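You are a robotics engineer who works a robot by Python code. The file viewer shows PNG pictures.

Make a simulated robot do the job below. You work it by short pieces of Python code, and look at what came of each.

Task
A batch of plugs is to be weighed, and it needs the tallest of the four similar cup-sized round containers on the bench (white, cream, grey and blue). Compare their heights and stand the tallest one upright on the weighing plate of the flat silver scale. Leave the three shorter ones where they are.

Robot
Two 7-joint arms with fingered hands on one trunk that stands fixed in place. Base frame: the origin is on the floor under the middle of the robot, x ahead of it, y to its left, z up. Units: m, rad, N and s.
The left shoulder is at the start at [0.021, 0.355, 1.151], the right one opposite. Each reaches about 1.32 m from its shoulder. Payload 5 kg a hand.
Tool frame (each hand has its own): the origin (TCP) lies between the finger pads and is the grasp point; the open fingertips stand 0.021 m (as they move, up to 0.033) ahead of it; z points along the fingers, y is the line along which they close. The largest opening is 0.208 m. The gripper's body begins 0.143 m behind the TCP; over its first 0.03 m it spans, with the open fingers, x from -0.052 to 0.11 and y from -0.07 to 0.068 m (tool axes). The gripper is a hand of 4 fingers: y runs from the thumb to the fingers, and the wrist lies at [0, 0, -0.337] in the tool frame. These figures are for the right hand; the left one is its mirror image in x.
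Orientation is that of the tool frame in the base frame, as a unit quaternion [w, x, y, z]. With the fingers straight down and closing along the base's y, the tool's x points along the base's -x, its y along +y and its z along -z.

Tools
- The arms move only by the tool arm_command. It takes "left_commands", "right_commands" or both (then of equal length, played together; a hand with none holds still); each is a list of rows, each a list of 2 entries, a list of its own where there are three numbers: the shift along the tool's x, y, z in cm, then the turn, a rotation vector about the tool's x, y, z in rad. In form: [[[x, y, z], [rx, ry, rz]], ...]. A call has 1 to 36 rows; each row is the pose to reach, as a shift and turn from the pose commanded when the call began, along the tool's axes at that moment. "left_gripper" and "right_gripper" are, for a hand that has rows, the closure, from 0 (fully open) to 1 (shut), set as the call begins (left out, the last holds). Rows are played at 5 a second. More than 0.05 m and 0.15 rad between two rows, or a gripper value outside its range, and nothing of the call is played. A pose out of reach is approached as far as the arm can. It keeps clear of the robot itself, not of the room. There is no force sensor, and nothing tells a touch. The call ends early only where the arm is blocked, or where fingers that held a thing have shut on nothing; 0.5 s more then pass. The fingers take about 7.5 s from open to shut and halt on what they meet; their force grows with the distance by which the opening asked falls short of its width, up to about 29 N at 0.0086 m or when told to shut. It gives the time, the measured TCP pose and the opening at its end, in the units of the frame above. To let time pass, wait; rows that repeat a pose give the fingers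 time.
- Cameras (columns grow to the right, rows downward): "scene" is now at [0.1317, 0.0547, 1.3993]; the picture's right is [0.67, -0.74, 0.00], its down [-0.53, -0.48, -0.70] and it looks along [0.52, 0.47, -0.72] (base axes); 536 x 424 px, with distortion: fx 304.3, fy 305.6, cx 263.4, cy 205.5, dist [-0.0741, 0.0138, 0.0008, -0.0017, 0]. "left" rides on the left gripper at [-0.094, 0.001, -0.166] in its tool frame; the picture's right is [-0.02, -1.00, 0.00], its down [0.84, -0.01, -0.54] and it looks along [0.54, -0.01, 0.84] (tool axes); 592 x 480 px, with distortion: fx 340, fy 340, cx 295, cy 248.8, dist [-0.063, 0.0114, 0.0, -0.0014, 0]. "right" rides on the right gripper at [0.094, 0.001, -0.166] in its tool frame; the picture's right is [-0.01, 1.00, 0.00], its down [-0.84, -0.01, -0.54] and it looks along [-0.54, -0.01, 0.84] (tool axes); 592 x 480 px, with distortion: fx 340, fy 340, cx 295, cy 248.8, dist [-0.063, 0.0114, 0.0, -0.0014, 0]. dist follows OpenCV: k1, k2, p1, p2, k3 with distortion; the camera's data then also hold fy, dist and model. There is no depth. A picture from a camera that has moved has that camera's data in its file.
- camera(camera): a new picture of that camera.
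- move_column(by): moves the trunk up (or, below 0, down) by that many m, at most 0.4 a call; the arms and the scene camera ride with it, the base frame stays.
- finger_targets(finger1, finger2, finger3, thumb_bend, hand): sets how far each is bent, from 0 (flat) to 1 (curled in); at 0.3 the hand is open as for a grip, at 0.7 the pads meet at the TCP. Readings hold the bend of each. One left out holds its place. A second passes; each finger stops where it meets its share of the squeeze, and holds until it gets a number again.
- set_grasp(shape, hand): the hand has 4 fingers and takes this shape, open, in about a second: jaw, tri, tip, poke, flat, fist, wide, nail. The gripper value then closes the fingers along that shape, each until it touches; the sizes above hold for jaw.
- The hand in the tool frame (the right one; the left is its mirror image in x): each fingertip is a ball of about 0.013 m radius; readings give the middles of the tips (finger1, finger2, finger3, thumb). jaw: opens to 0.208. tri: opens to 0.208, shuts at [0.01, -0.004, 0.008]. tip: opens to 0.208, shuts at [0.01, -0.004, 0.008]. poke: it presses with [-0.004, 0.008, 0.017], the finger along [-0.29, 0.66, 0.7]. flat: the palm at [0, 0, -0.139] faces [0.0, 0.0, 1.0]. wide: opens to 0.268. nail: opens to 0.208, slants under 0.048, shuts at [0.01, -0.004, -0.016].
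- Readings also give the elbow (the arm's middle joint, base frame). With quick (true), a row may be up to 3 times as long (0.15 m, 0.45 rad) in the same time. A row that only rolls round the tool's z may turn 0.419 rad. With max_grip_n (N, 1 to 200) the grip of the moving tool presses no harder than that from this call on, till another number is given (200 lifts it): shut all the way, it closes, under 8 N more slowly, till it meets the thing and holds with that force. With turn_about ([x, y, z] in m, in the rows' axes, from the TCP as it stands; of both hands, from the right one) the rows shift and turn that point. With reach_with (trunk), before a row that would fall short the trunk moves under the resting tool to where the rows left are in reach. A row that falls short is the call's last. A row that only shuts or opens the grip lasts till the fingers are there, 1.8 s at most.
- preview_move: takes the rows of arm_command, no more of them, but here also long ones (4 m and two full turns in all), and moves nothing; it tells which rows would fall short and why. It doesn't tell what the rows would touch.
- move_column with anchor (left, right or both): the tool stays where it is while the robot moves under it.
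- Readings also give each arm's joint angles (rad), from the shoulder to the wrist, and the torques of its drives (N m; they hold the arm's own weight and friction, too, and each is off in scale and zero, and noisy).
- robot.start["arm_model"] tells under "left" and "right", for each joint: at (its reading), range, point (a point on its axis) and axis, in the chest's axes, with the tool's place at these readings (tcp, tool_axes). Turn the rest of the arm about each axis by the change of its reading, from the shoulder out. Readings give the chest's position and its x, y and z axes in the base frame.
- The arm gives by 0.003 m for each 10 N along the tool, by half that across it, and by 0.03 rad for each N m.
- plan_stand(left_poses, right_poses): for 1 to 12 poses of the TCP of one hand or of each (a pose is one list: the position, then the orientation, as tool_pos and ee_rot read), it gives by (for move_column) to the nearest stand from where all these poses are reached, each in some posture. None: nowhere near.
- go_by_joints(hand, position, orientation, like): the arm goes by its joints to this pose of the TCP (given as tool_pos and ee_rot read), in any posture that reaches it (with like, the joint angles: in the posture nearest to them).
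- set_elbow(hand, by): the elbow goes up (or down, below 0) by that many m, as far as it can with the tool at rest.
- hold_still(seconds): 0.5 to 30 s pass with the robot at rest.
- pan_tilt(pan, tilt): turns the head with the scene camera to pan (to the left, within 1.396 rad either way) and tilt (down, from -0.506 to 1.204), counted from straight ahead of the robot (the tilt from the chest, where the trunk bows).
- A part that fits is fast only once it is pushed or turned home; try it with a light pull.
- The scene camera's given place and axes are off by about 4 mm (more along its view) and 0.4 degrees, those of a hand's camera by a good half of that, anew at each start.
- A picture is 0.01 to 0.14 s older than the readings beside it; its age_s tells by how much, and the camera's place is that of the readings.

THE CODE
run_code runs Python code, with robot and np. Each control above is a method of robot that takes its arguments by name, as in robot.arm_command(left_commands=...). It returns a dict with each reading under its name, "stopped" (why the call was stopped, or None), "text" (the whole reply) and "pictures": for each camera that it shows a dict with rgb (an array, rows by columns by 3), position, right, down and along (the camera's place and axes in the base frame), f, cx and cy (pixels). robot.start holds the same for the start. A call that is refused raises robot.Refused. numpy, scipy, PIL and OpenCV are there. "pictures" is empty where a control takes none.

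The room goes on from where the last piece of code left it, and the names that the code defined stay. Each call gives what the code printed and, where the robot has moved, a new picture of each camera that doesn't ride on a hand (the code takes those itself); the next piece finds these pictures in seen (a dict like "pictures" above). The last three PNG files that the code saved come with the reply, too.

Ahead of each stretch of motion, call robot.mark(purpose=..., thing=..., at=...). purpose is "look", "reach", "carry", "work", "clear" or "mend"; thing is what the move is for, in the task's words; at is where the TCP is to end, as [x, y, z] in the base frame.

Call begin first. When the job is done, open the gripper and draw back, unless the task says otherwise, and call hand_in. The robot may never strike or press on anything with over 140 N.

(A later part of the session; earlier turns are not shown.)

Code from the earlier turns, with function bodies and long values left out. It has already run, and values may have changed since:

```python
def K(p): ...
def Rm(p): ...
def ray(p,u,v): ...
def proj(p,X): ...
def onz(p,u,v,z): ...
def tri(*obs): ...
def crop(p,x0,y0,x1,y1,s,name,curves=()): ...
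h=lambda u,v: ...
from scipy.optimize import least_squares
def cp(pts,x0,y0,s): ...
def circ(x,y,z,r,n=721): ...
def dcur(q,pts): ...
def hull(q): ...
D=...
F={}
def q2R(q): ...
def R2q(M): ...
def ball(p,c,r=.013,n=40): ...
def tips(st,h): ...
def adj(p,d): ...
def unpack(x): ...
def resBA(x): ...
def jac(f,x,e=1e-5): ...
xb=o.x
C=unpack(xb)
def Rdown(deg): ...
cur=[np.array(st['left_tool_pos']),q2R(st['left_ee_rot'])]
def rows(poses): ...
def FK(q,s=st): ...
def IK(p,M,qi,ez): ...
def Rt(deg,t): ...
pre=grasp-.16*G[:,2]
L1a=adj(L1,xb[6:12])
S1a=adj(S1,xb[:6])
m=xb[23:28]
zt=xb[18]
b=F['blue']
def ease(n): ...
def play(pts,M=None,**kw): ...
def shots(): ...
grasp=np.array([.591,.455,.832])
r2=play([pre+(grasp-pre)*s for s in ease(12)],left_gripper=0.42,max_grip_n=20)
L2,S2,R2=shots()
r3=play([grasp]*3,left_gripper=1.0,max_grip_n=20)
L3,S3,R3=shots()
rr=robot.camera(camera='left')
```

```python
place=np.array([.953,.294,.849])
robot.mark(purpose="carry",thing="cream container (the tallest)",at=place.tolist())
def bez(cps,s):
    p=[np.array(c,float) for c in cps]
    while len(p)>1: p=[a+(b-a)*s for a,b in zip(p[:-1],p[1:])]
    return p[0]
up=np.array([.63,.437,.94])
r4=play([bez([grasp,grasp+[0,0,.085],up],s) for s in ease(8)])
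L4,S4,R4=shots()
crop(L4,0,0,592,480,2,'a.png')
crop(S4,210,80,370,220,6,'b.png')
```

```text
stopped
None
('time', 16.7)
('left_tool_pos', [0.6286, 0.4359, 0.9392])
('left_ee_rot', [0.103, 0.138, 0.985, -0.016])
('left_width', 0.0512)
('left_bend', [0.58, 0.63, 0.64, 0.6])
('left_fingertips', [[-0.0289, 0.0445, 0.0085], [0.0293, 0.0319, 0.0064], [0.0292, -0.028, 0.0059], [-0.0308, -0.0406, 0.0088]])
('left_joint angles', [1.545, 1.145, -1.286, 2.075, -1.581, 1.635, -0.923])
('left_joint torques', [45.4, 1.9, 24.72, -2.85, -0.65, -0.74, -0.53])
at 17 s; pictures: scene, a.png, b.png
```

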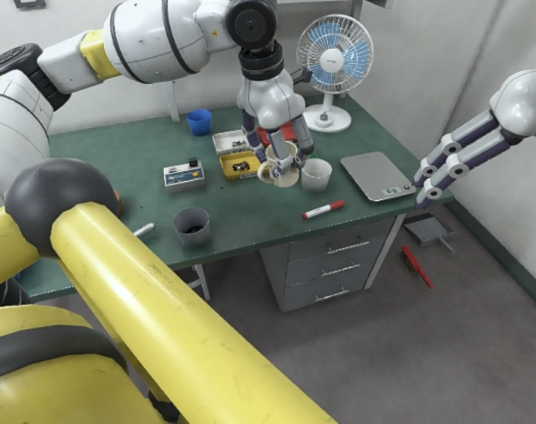

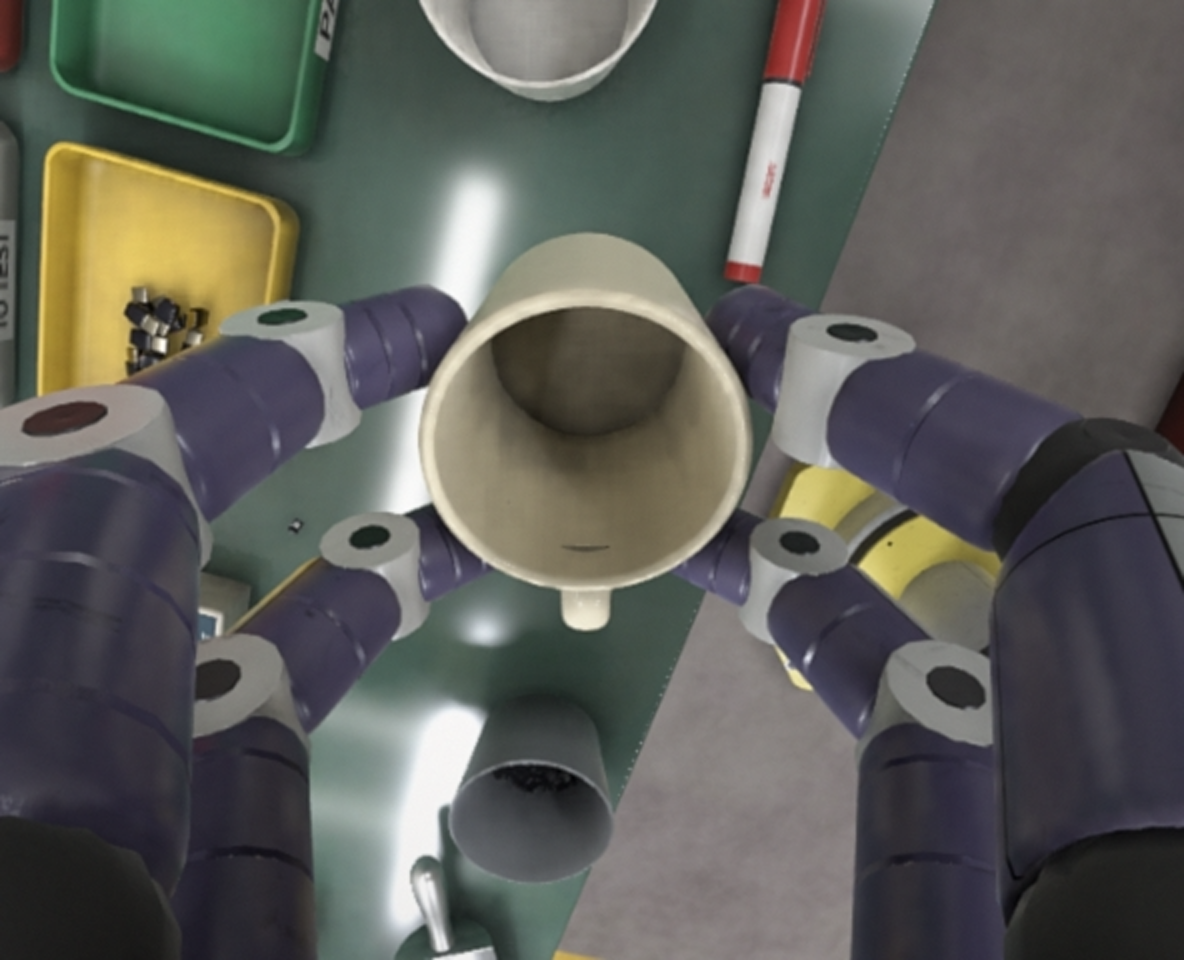

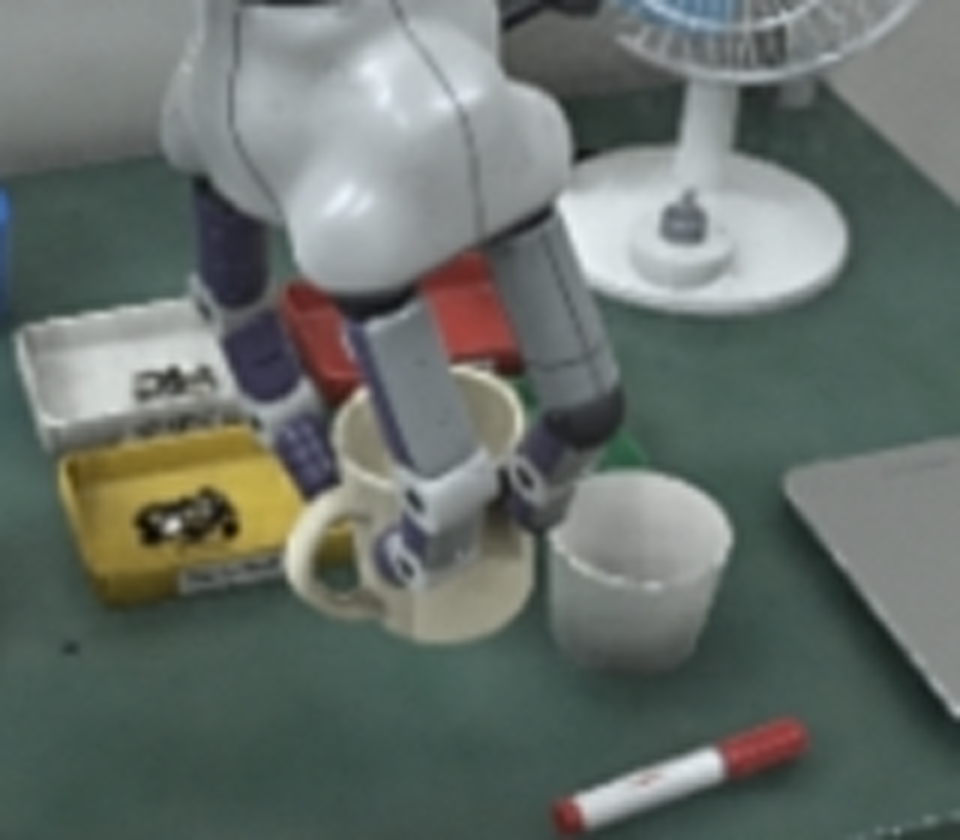

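```python
import time
time.sleep(0.8)
L5,S5,R5=shots()
crop(L4,195,105,390,325,5,'a.png'); crop(L5,195,105,390,325,5,'b.png'); crop(L3,195,125,390,345,5,'c.png')
```

```text
at 17 s; pictures: a.png, b.png, c.png
```

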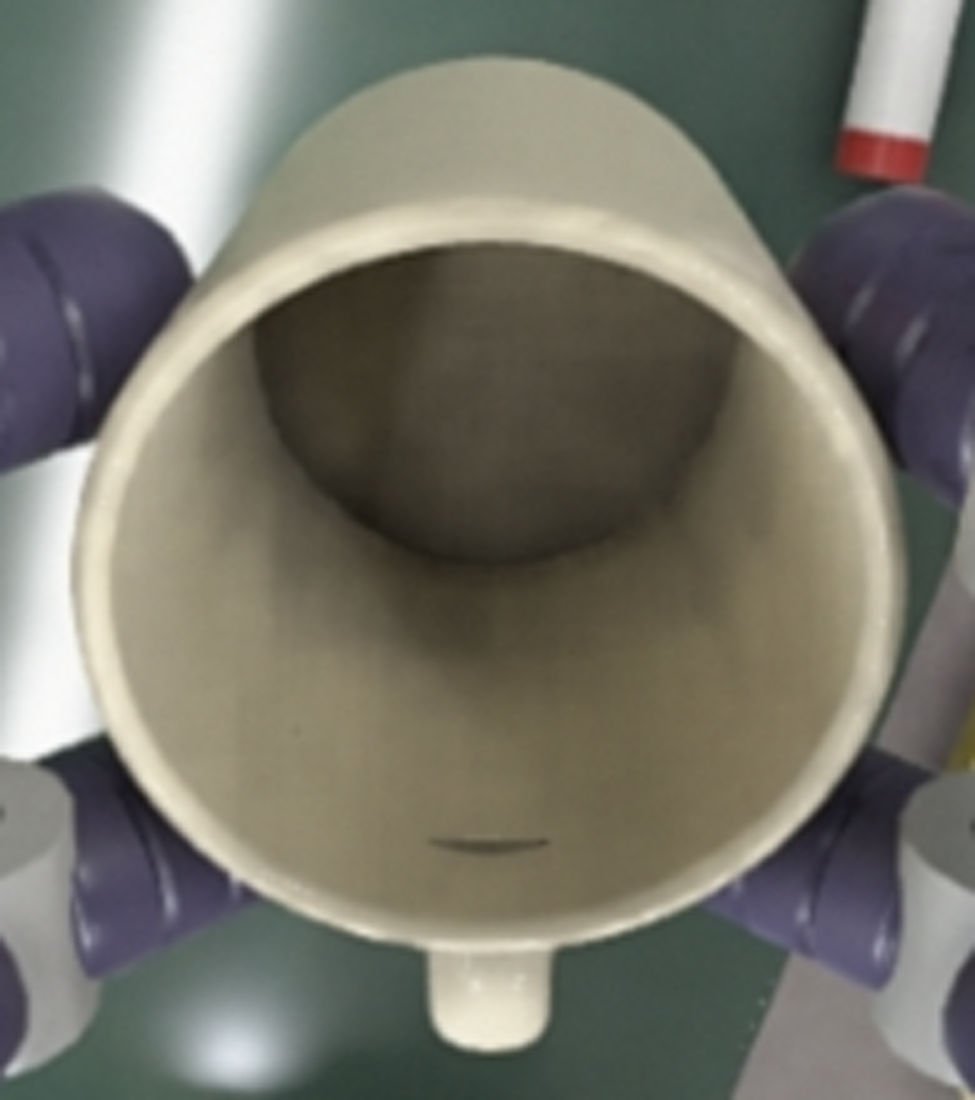

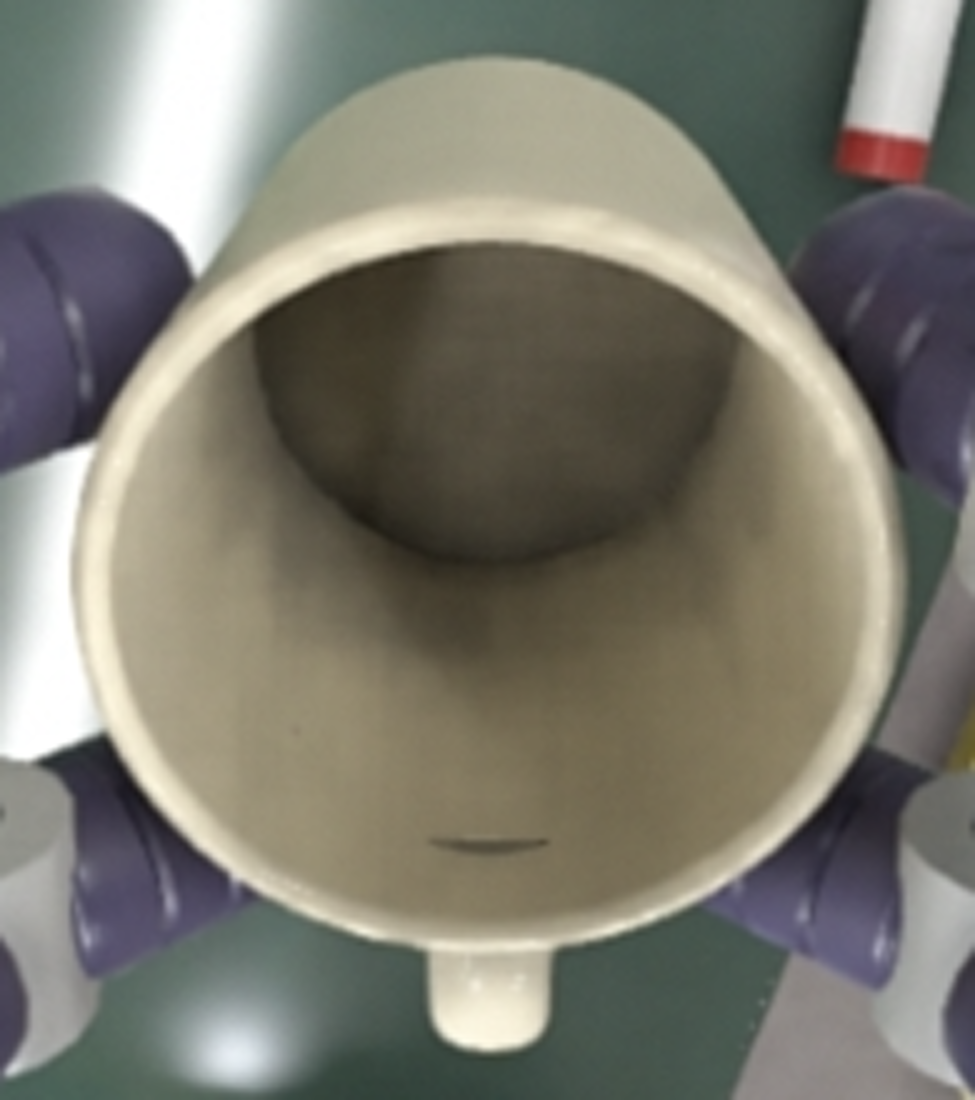

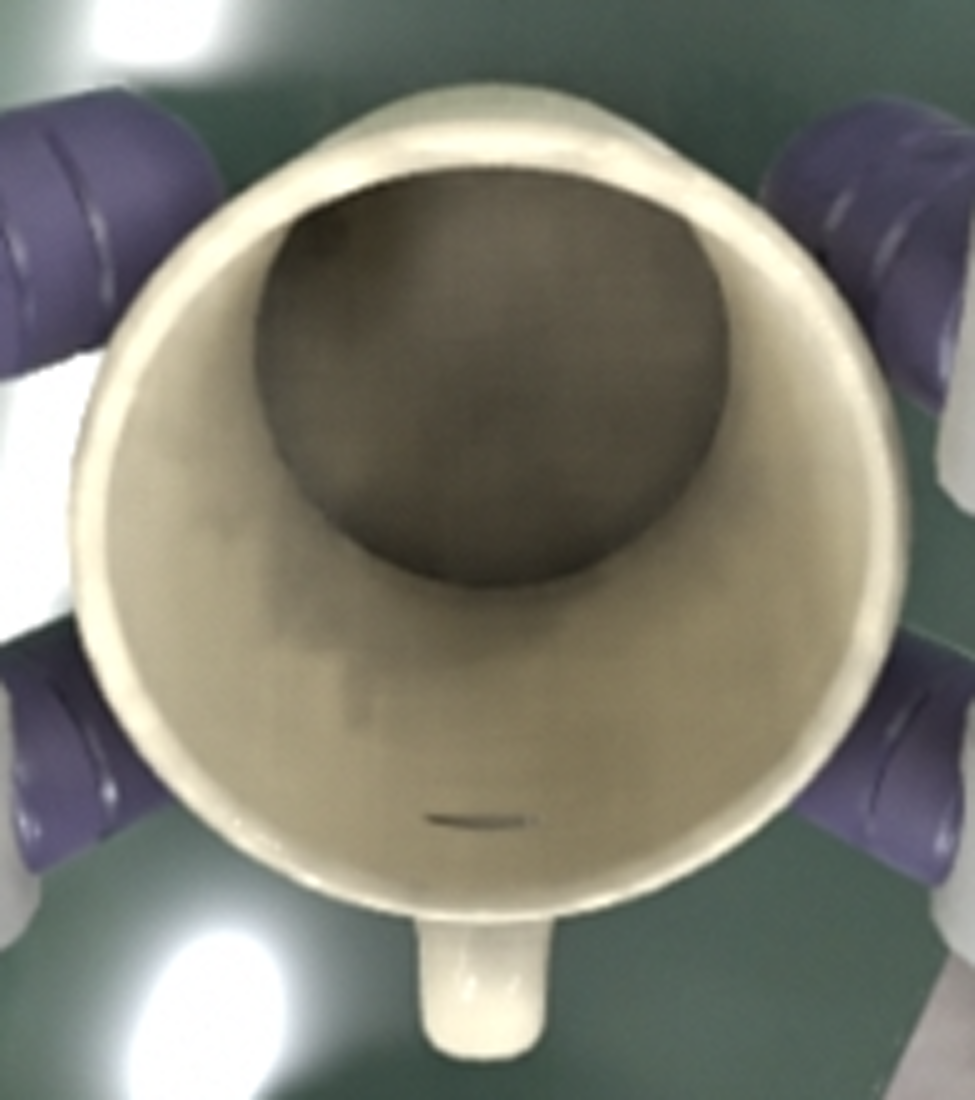

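```python
def c3(c,ax,r,n=181):
    ax=ax/np.linalg.norm(ax);a=np.cross(ax,[0,1,0]);a/=np.linalg.norm(a);b=np.cross(ax,a);t=np.linspace(0,2*np.pi,n)
    return c+r*(np.outer(np.cos(t),a)+np.outer(np.sin(t),b))
o3=dict(out=cp([(70,510),(100,350),(225,198),(770,210),(875,345),(910,520),(895,630),(800,790),(650,890),(560,917),(415,915),(300,878),(175,795),(80,610)],195,125,5),
        inn=cp([(106,515),(145,365),(290,222),(400,178),(495,166),(600,182),(690,218),(820,345),(870,515)],195,125,5),
        base=cp([(330,143),(400,100),(490,82),(570,97),(650,138)],195,125,5),
        fl=cp([(255,350),(270,260),(285,465),(370,553),(490,588),(610,555),(695,470),(730,350),(715,265)],195,125,5))
o4=dict(out=cp([(73,585),(97,445),(190,297),(810,305),(880,425),(907,590),(870,750),(710,895),(560,946),(425,946),(265,900),(110,740)],195,105,5),
        inn=cp([(110,585),(150,435),(255,320),(370,260),(490,240),(620,262),(740,330),(830,440),(866,590)],195,105,5),
        base=cp([(270,178),(320,118),(400,70),(495,55),(590,73),(670,125),(720,185)],195,105,5),
        fl=cp([(257,350),(285,440),(370,527),(490,565),(610,535),(700,445),(732,360)],195,105,5))
def curves(x,sh):
    H,ro,ri,rb,rf=sh; ax=np.array([x[3],x[4],1.]);ax/=np.linalg.norm(ax);b=x[:3]
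    return dict(out=c3(b+ax*(H-.002),ax,ro),inn=c3(b+ax*(H-.002),ax,ri),base=c3(b+ax*.003,ax,rb),fl=c3(b+ax*.007,ax,rf))
def rs(p,x,sh,ob):
    c=curves(x,sh); return np.concatenate([dcur(proj(p,c[k]),ob[k]) for k in ob])
f=lambda v:np.r_[rs(L3,np.array([v[0],v[1],.760,0,0]),v[2:],o3),(v[2]-.093)/.001]
o=least_squares(f,[.593,.454,.093,.0404,.037,.038,.034],jac=lambda v:jac(f,v),x_scale=.01); sh=o.x[2:]; print(o.x,o.fun.std())
def fitmug(p,ob,x0):
    f=lambda v:rs(p,v,sh,ob); o=least_squares(f,x0,jac=lambda v:jac(f,v),x_scale=.01); print(o.x,o.fun.std()); return o.x
x3=fitmug(L3,o3,[.593,.454,.76,0,0]); x4=fitmug(L4,o4,[.64,.43,.87,0,0])
for x,r in ((x3,r3),(x4,r4)):
    M=q2R(r['left_ee_rot']);ax=np.array([x[3],x[4],1]);ax/=np.linalg.norm(ax)
    print('tool',M.T@(x[:3]-r['left_tool_pos']),M.T@ax,'tilt',np.degrees(np.arccos(ax[2])))
c=curves(x4,sh); crop(S4,245,125,325,200,12,'a.png',[c['out'][::3],c['base'][::3]])
```

```text
[0.5931 0.4542 0.0943 0.0416 0.0371 0.0392 0.0344] 0.6383406314613339
[ 0.5933  0.4539  0.7601 -0.0035  0.0038] 0.5622526190416623
[ 0.6468  0.4313  0.8659 -0.1603  0.0488] 0.7795365172532801
tool [0.0126 0.     0.0706] [-0.2029 -0.0002 -0.9792] tilt 0.29721834018405957
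tool [-0.0032  0.0008  0.0756] [-0.0428 -0.0003 -0.9991] tilt 9.513845326831184
at 17 s; pictures: a.png
```

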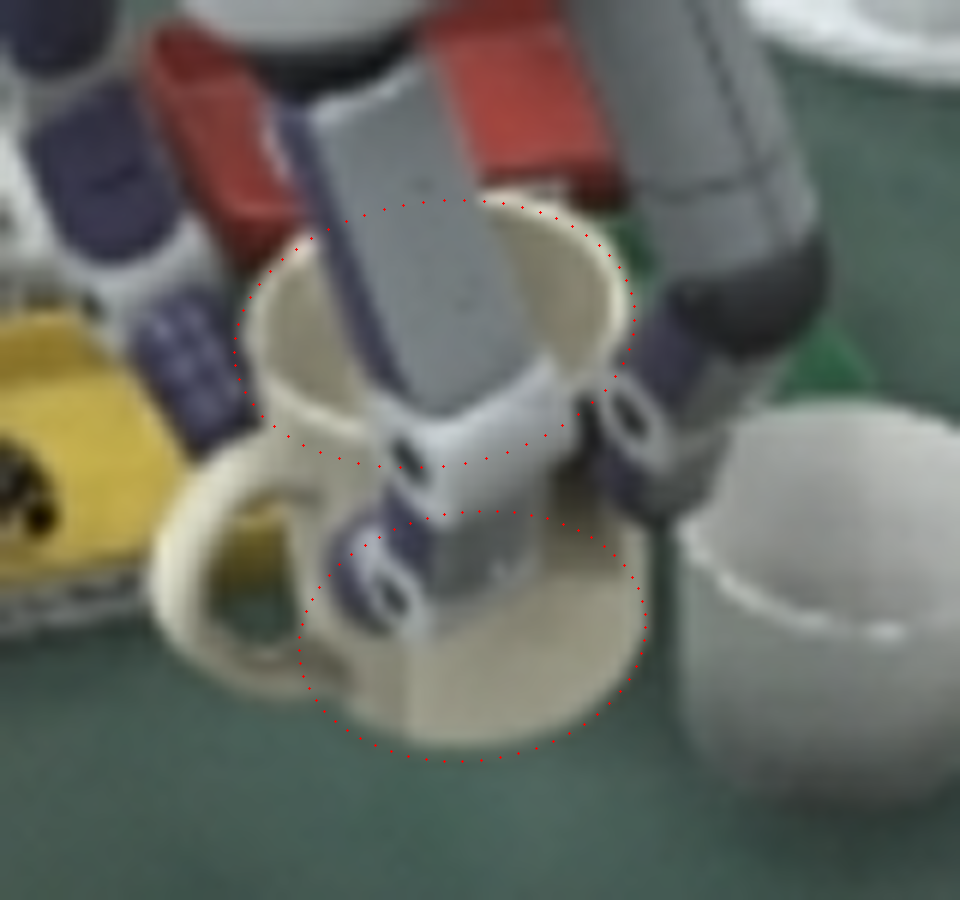

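```python
def playP(poses,**kw):
    r=robot.arm_command(left_commands=rows(poses),**kw)
    cur[:]=[np.array(poses[-1][0],float),poses[-1][1]]
    print('stopped',r['stopped'],*[(k,r[k]) for k in ('time','left_tool_pos','left_ee_rot','left_width','left_bend','left_fingertips','left_joint angles','left_joint torques','chest position')],sep='\n')
    return r
hov=np.array([.943,.292,.882])
poses=[(bez([up,[.72,.39,.975],[.935,.295,.985],hov],s),Rt(74,12-9.3*s)) for s in ease(20)]
print(np.array([p for p,_ in poses]))
pv=robot.preview_move(left_commands=rows(poses+[(hov-[0,0,.032],poses[-1][1])]))['text']; print(pv)
if 'every row is in reach' in pv:
    robot.mark(purpose="carry",thing="cream container (the tallest)",at=[.943,.292,.853])
    r6=playP(poses)
    L6,S6,R6=shots()
    crop(L6,0,0,592,480,2,'a.png'); crop(S6,300,80,460,220,6,'b.png'); crop(R6,280,260,480,460,5,'c.png')
```

```text
[[0.632  0.436  0.9408]
 [0.6378 0.4329 0.9429]
 [0.6477 0.4279 0.9461]
 [0.6618 0.4209 0.95  ]
 [0.6801 0.412  0.9542]
 [0.7025 0.4012 0.9583]
 [0.7284 0.389  0.9617]
 [0.757  0.3756 0.9638]
 [0.7871 0.3618 0.9643]
 [0.8173 0.348  0.9627]
 [0.846  0.335  0.9589]
 [0.8721 0.3233 0.9526]
 [0.8944 0.3133 0.9441]
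 [0.9122 0.3054 0.9338]
 [0.9254 0.2996 0.9223]
 [0.9342 0.2958 0.9106]
 [0.9393 0.2935 0.8995]
 [0.9418 0.2925 0.8904]
 [0.9428 0.2921 0.8842]
 [0.943  0.292  0.882 ]]
every row is in reach
left fingertips at the last pose, as now bent (base frame): [[0.983, 0.326, 0.842], [0.924, 0.331, 0.842], [0.908, 0.273, 0.843], [0.962, 0.245, 0.843]]
stopped
None
('time', 21.2)
('left_tool_pos', [0.943, 0.2935, 0.8815])
('left_ee_rot', [0.026, 0.138, 0.99, -0.004])
('left_width', 0.0505)
('left_bend', [0.58, 0.63, 0.64, 0.6])
('left_fingertips', [[-0.0292, 0.0438, 0.0073], [0.0293, 0.0319, 0.0064], [0.0295, -0.0289, 0.007], [-0.0308, -0.0406, 0.0088]])
('left_joint angles', [1.583, 0.377, -1.41, 0.929, -1.676, 1.655, -1.304])
('left_joint torques', [78.71, 2.36, 21.06, 2.76, 0.0, -0.36, -0.41])
('chest position', [0.0005, -0.0001, 1.1486])
at 21 s; pictures: scene, a.png, b.png, c.png
```

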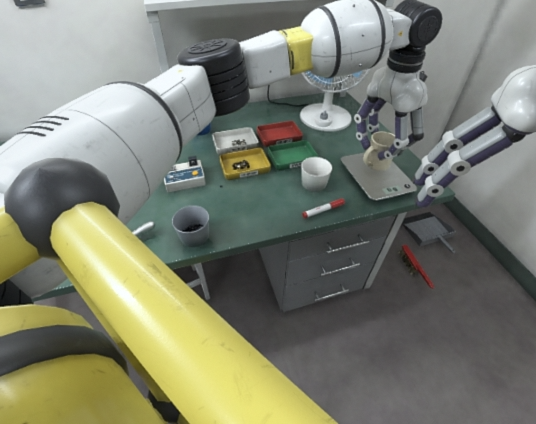

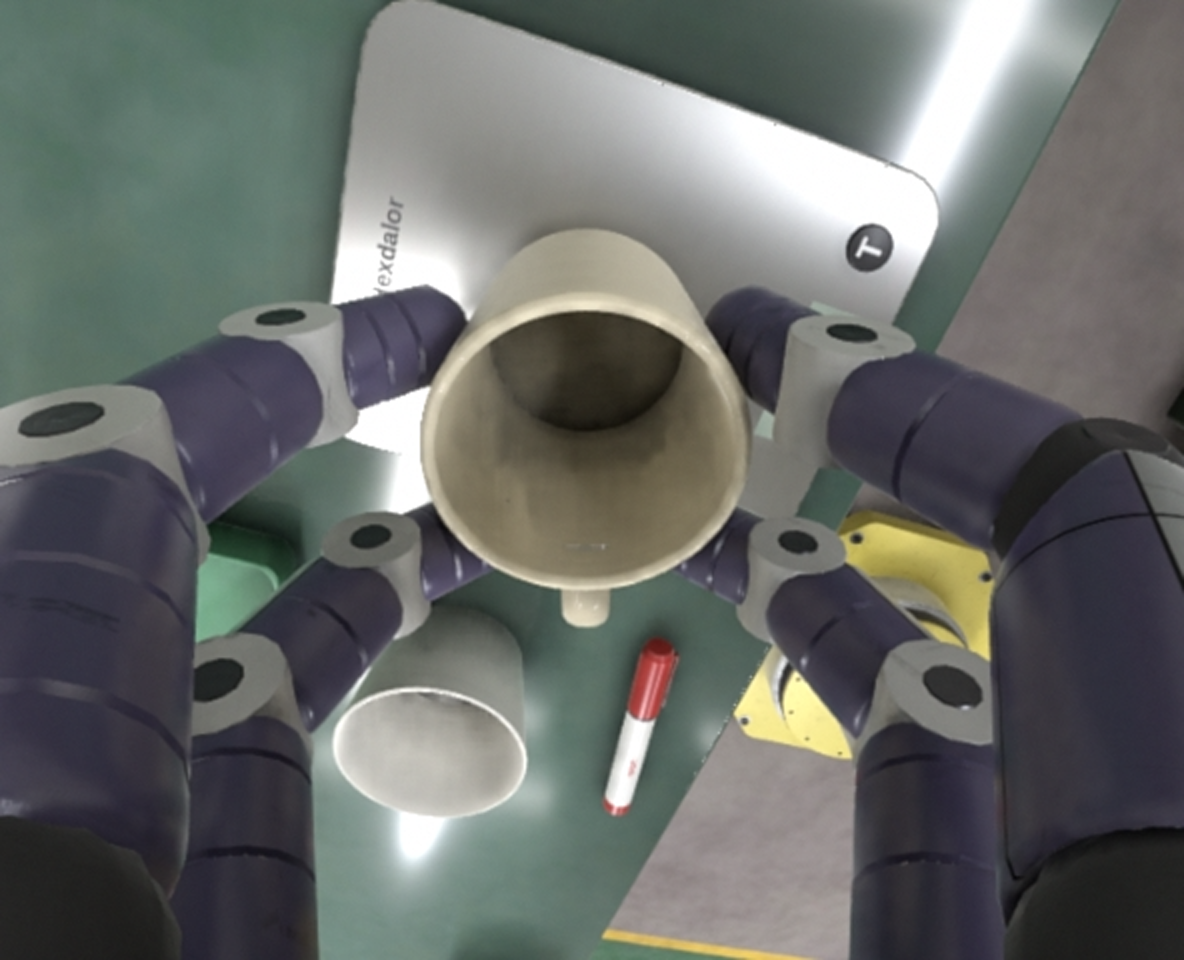

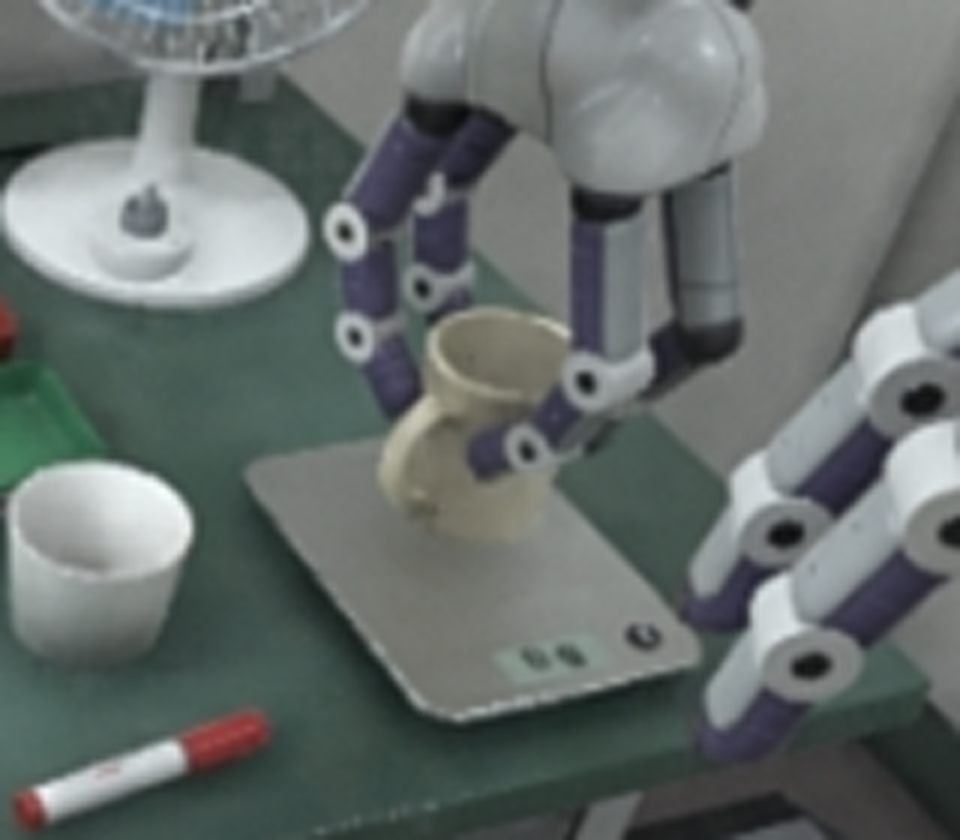

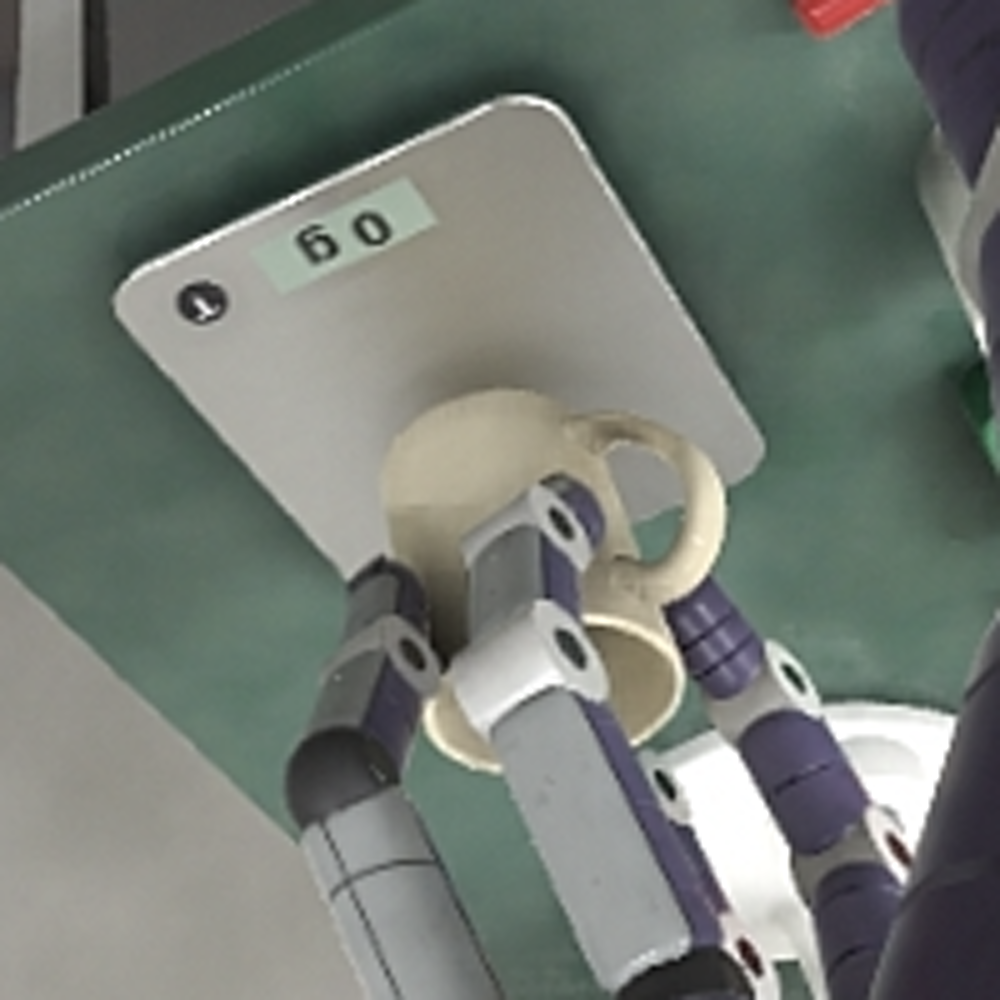

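```python
print('T',tri((L6,*h(869,247)),(R6,*cp([(202,302)],280,260,5)[0]),(S6,*cp([(643,636)],300,80,6)[0])))
print('disp',tri((L6,*h(814,302)),(R6,*cp([(283,295)],280,260,5)[0])))
print('disp',tri((L6,*h(755,434)),(R6,*cp([(438,222)],280,260,5)[0])))
M4=q2R(r4['left_ee_rot']);M6=q2R(r6['left_ee_rot'])
b=np.array(r6['left_tool_pos'])+M6@M4.T@(x4[:3]-r4['left_tool_pos']);ax=M6@M4.T@np.array([x4[3],x4[4],1]);x6=np.r_[b,ax[:2]/ax[2]];print(x6)
c=curves(x6,sh)
crop(L6,195,105,390,325,5,'a.png'); crop(R6,340,320,440,420,10,'b.png',[c['out'][::3],c['base'][::3]])
```

```text
T (array([0.95  , 0.179 , 0.7814]), [array([-1.4,  0.6]), array([0.2, 0.2]), array([0.4, 0.1])])
disp (array([0.9344, 0.2015, 0.7824]), [array([-0.3,  0.3]), array([-0.2,  0. ])])
disp (array([0.8835, 0.2324, 0.782 ]), [array([-0.1,  0.2]), array([-0.1,  0. ])])
[ 0.9501  0.2923  0.8062 -0.0093  0.0031]
at 21 s; pictures: a.png, b.png
```

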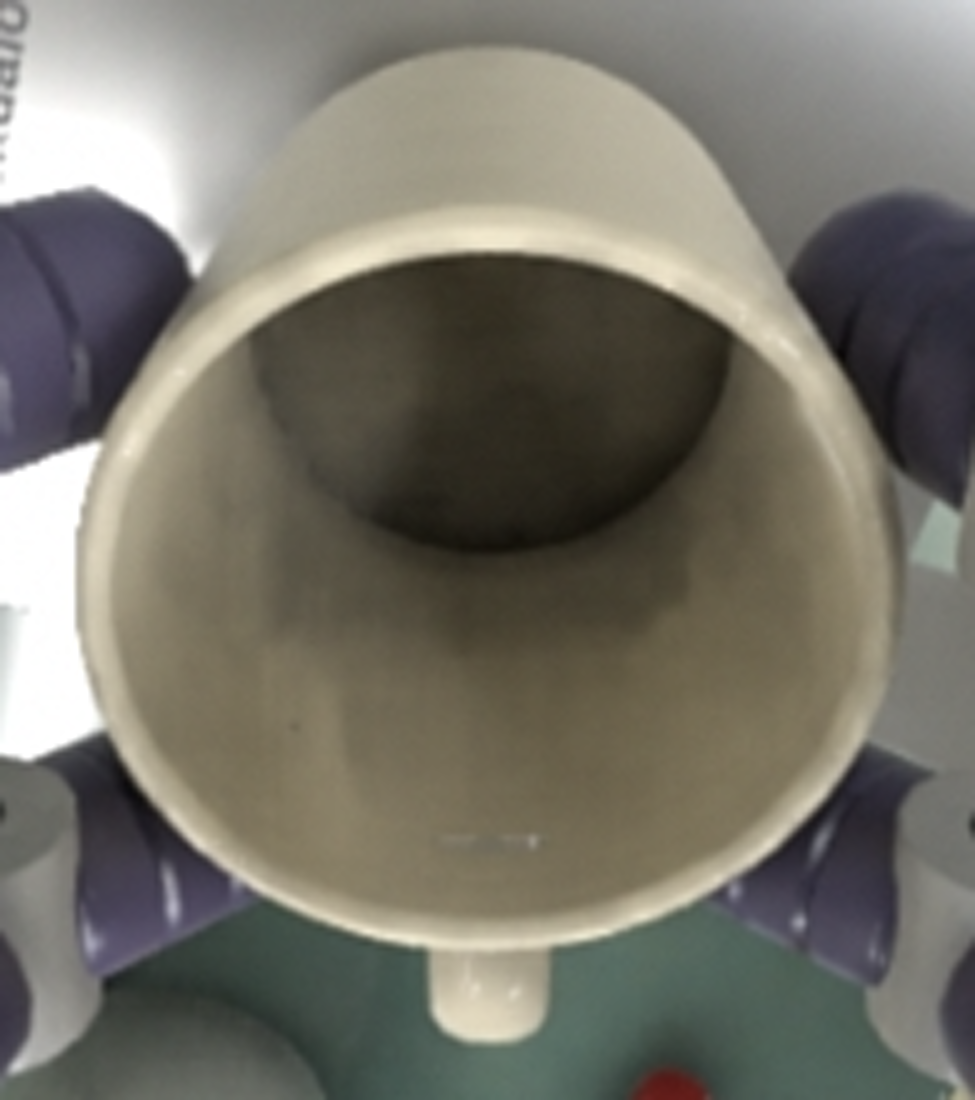

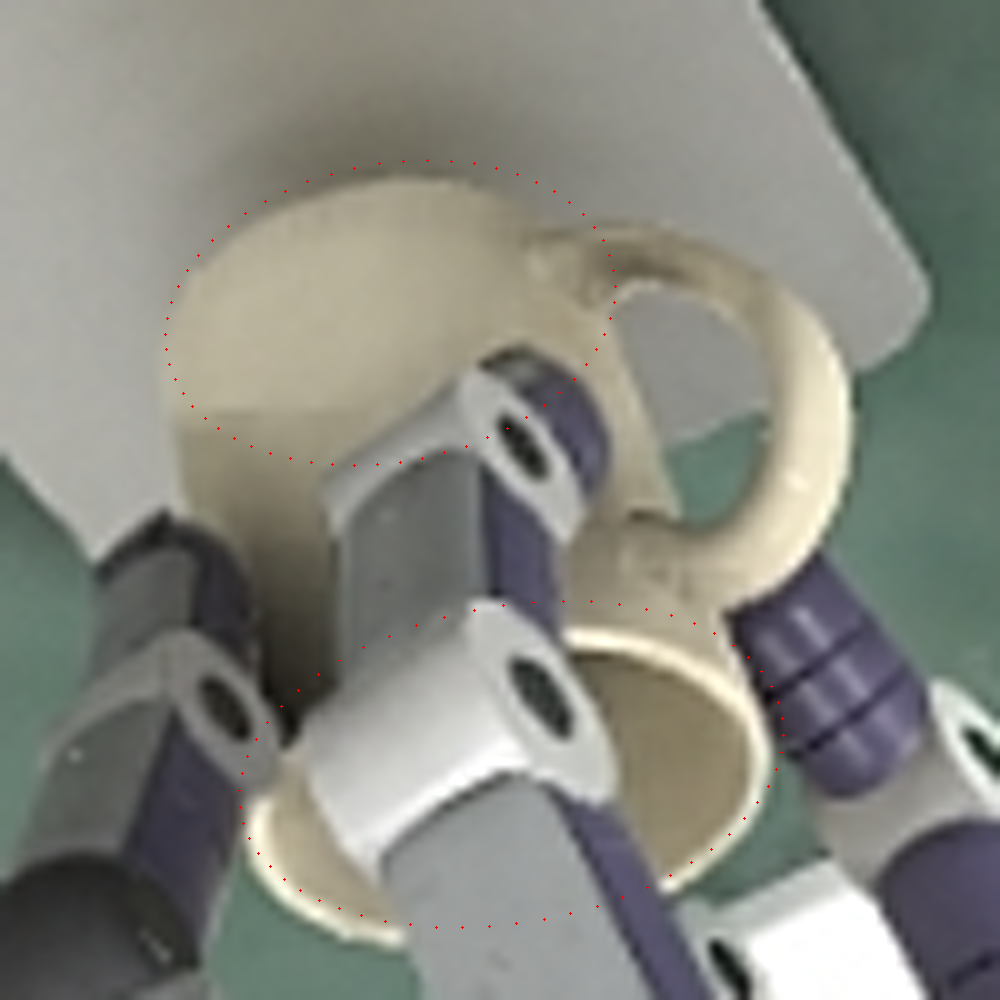

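```python
place=np.array([.943,.292,.855])
poses=[(hov+(place-hov)*s,Rt(74,2.7-1.7*s)) for s in ease(7)]
pv=robot.preview_move(left_commands=rows(poses))['text']; print(pv)
if 'every row is in reach' in pv:
    robot.mark(purpose="carry",thing="cream container (the tallest)",at=place.tolist())
    r7=playP(poses)
    L7,S7,R7=shots()
    crop(L7,0,0,592,480,2,'a.png'); crop(S7,300,80,460,220,6,'b.png'); crop(R7,280,260,480,460,5,'c.png')
```

```text
every row is in reach
left fingertips at the last pose, as now bent (base frame): [[0.983, 0.326, 0.848], [0.924, 0.331, 0.847], [0.907, 0.272, 0.847], [0.962, 0.245, 0.847]]
stopped
None
('time', 23.1)
('left_tool_pos', [0.9442, 0.2914, 0.8558])
('left_ee_rot', [0.011, 0.139, 0.99, -0.001])
('left_width', 0.0502)
('left_bend', [0.58, 0.63, 0.64, 0.6])
('left_fingertips', [[-0.0292, 0.0438, 0.0073], [0.0295, 0.0317, 0.0079], [0.0295, -0.0289, 0.007], [-0.0308, -0.0406, 0.0088]])
('left_joint angles', [1.562, 0.347, -1.424, 0.873, -1.676, 1.655, -1.332])
('left_joint torques', [79.55, 2.26, 20.14, 3.24, -0.14, -0.31, -0.3])
('chest position', [0.0004, -0.0, 1.1486])
at 23 s; pictures: scene, a.png, b.png, c.png
```

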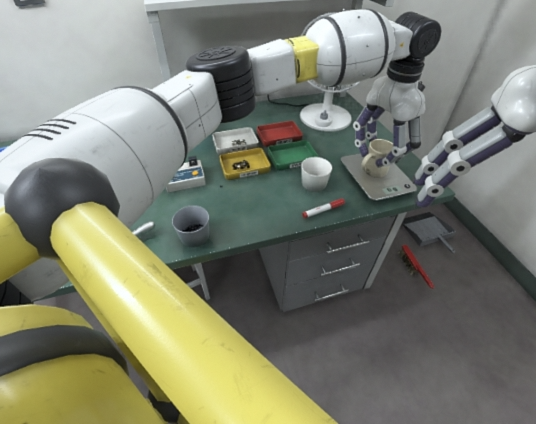

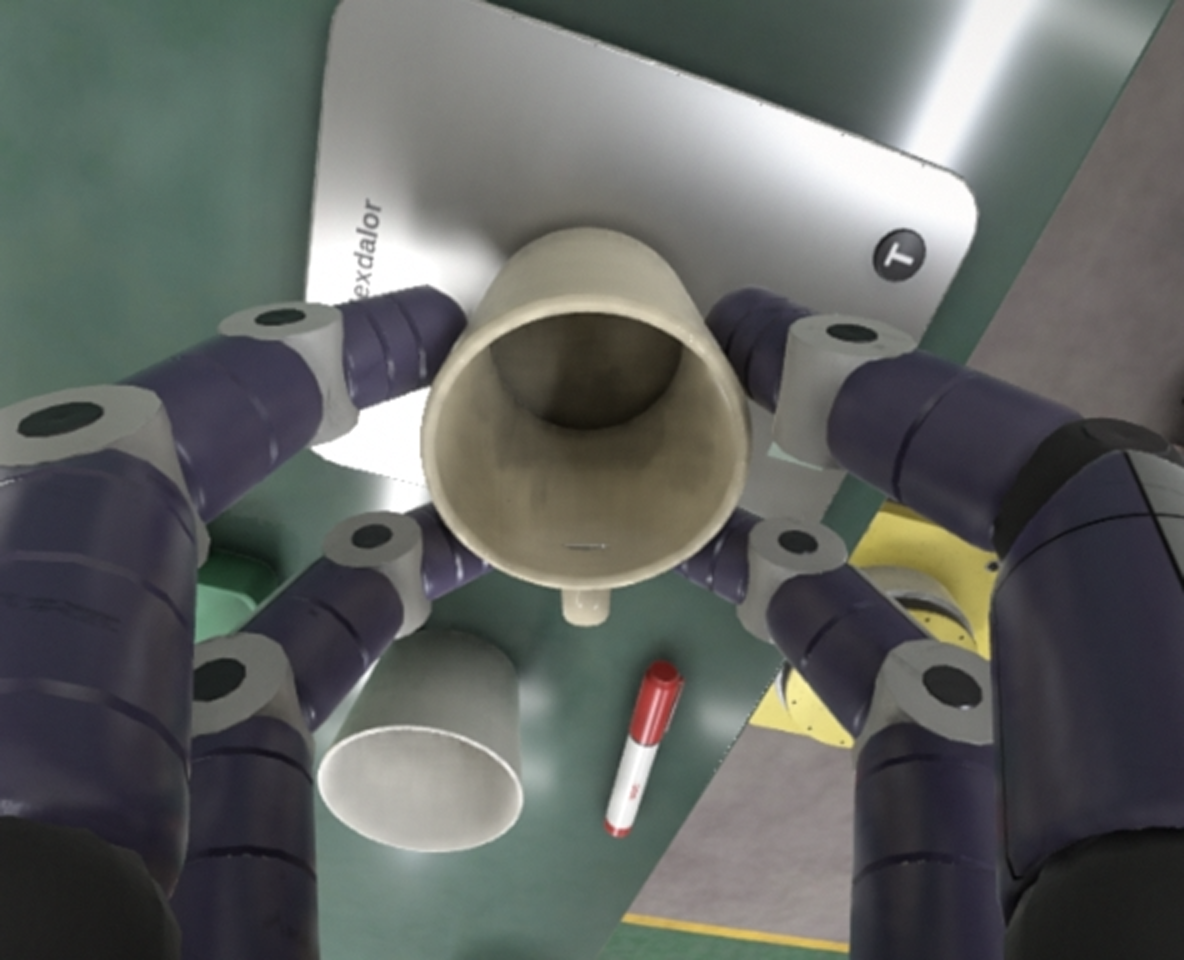

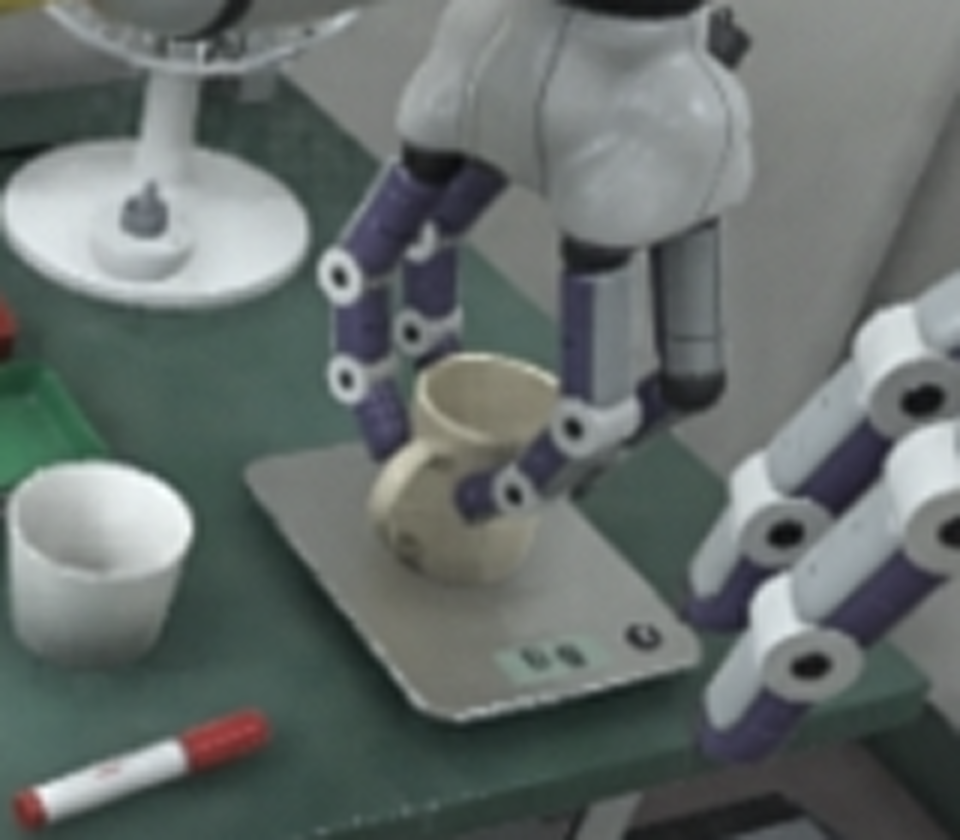

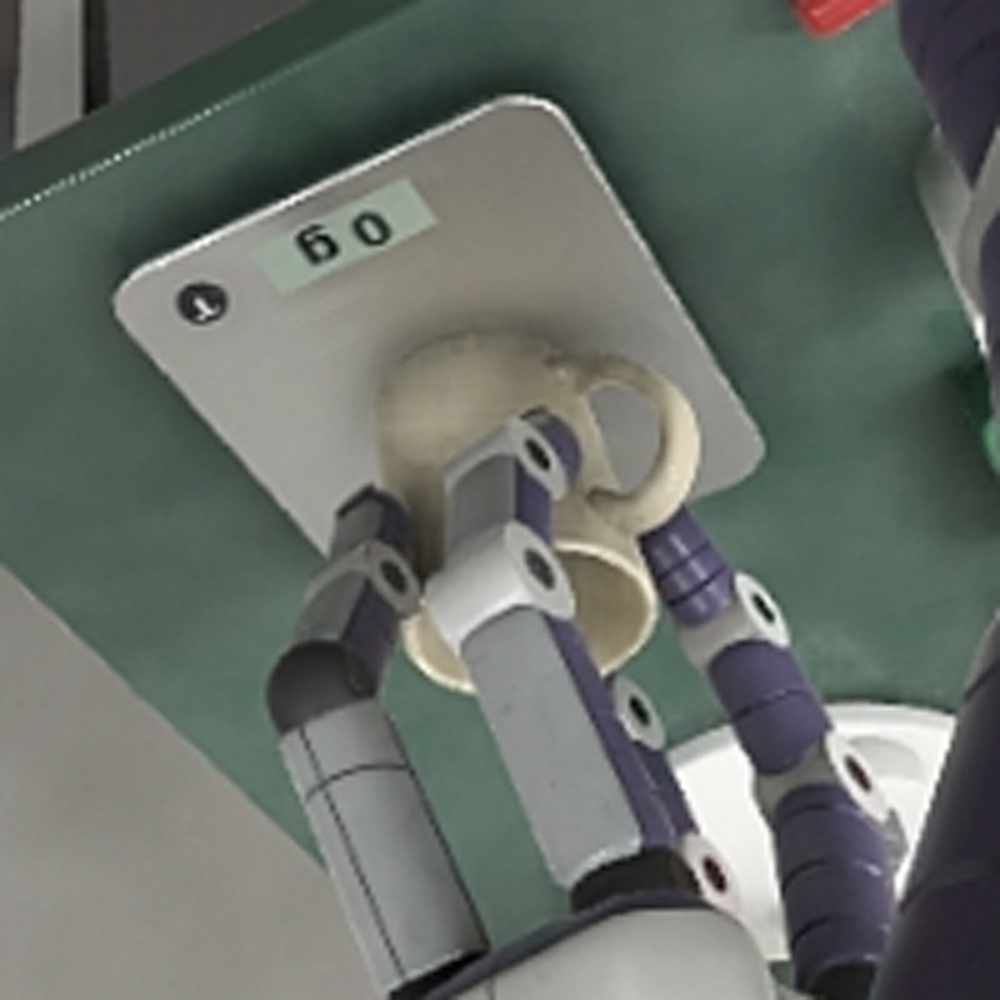

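```python
p0=place.copy(); place=p0-[0,0,.004]
robot.mark(purpose="carry",thing="cream container (the tallest)",at=place.tolist())
r8=play([p0-[0,0,.002],place])
L8,S8,R8=shots()
crop(L8,0,0,592,480,2,'a.png'); crop(R8,280,260,480,460,5,'c.png')
```

```text
stopped
None
('time', 24.0)
('left_tool_pos', [0.9434, 0.2932, 0.8539])
('left_ee_rot', [0.011, 0.139, 0.99, -0.002])
('left_width', 0.0506)
('left_bend', [0.58, 0.63, 0.64, 0.6])
('left_fingertips', [[-0.0292, 0.0438, 0.0073], [0.0282, 0.032, 0.0067], [0.0295, -0.0289, 0.007], [-0.0308, -0.0406, 0.0088]])
('left_joint angles', [1.559, 0.349, -1.422, 0.876, -1.677, 1.649, -1.33])
('left_joint torques', [72.78, 0.72, 17.03, 2.36, 0.07, -0.14, -0.37])
at 24 s; pictures: scene, a.png, c.png
```

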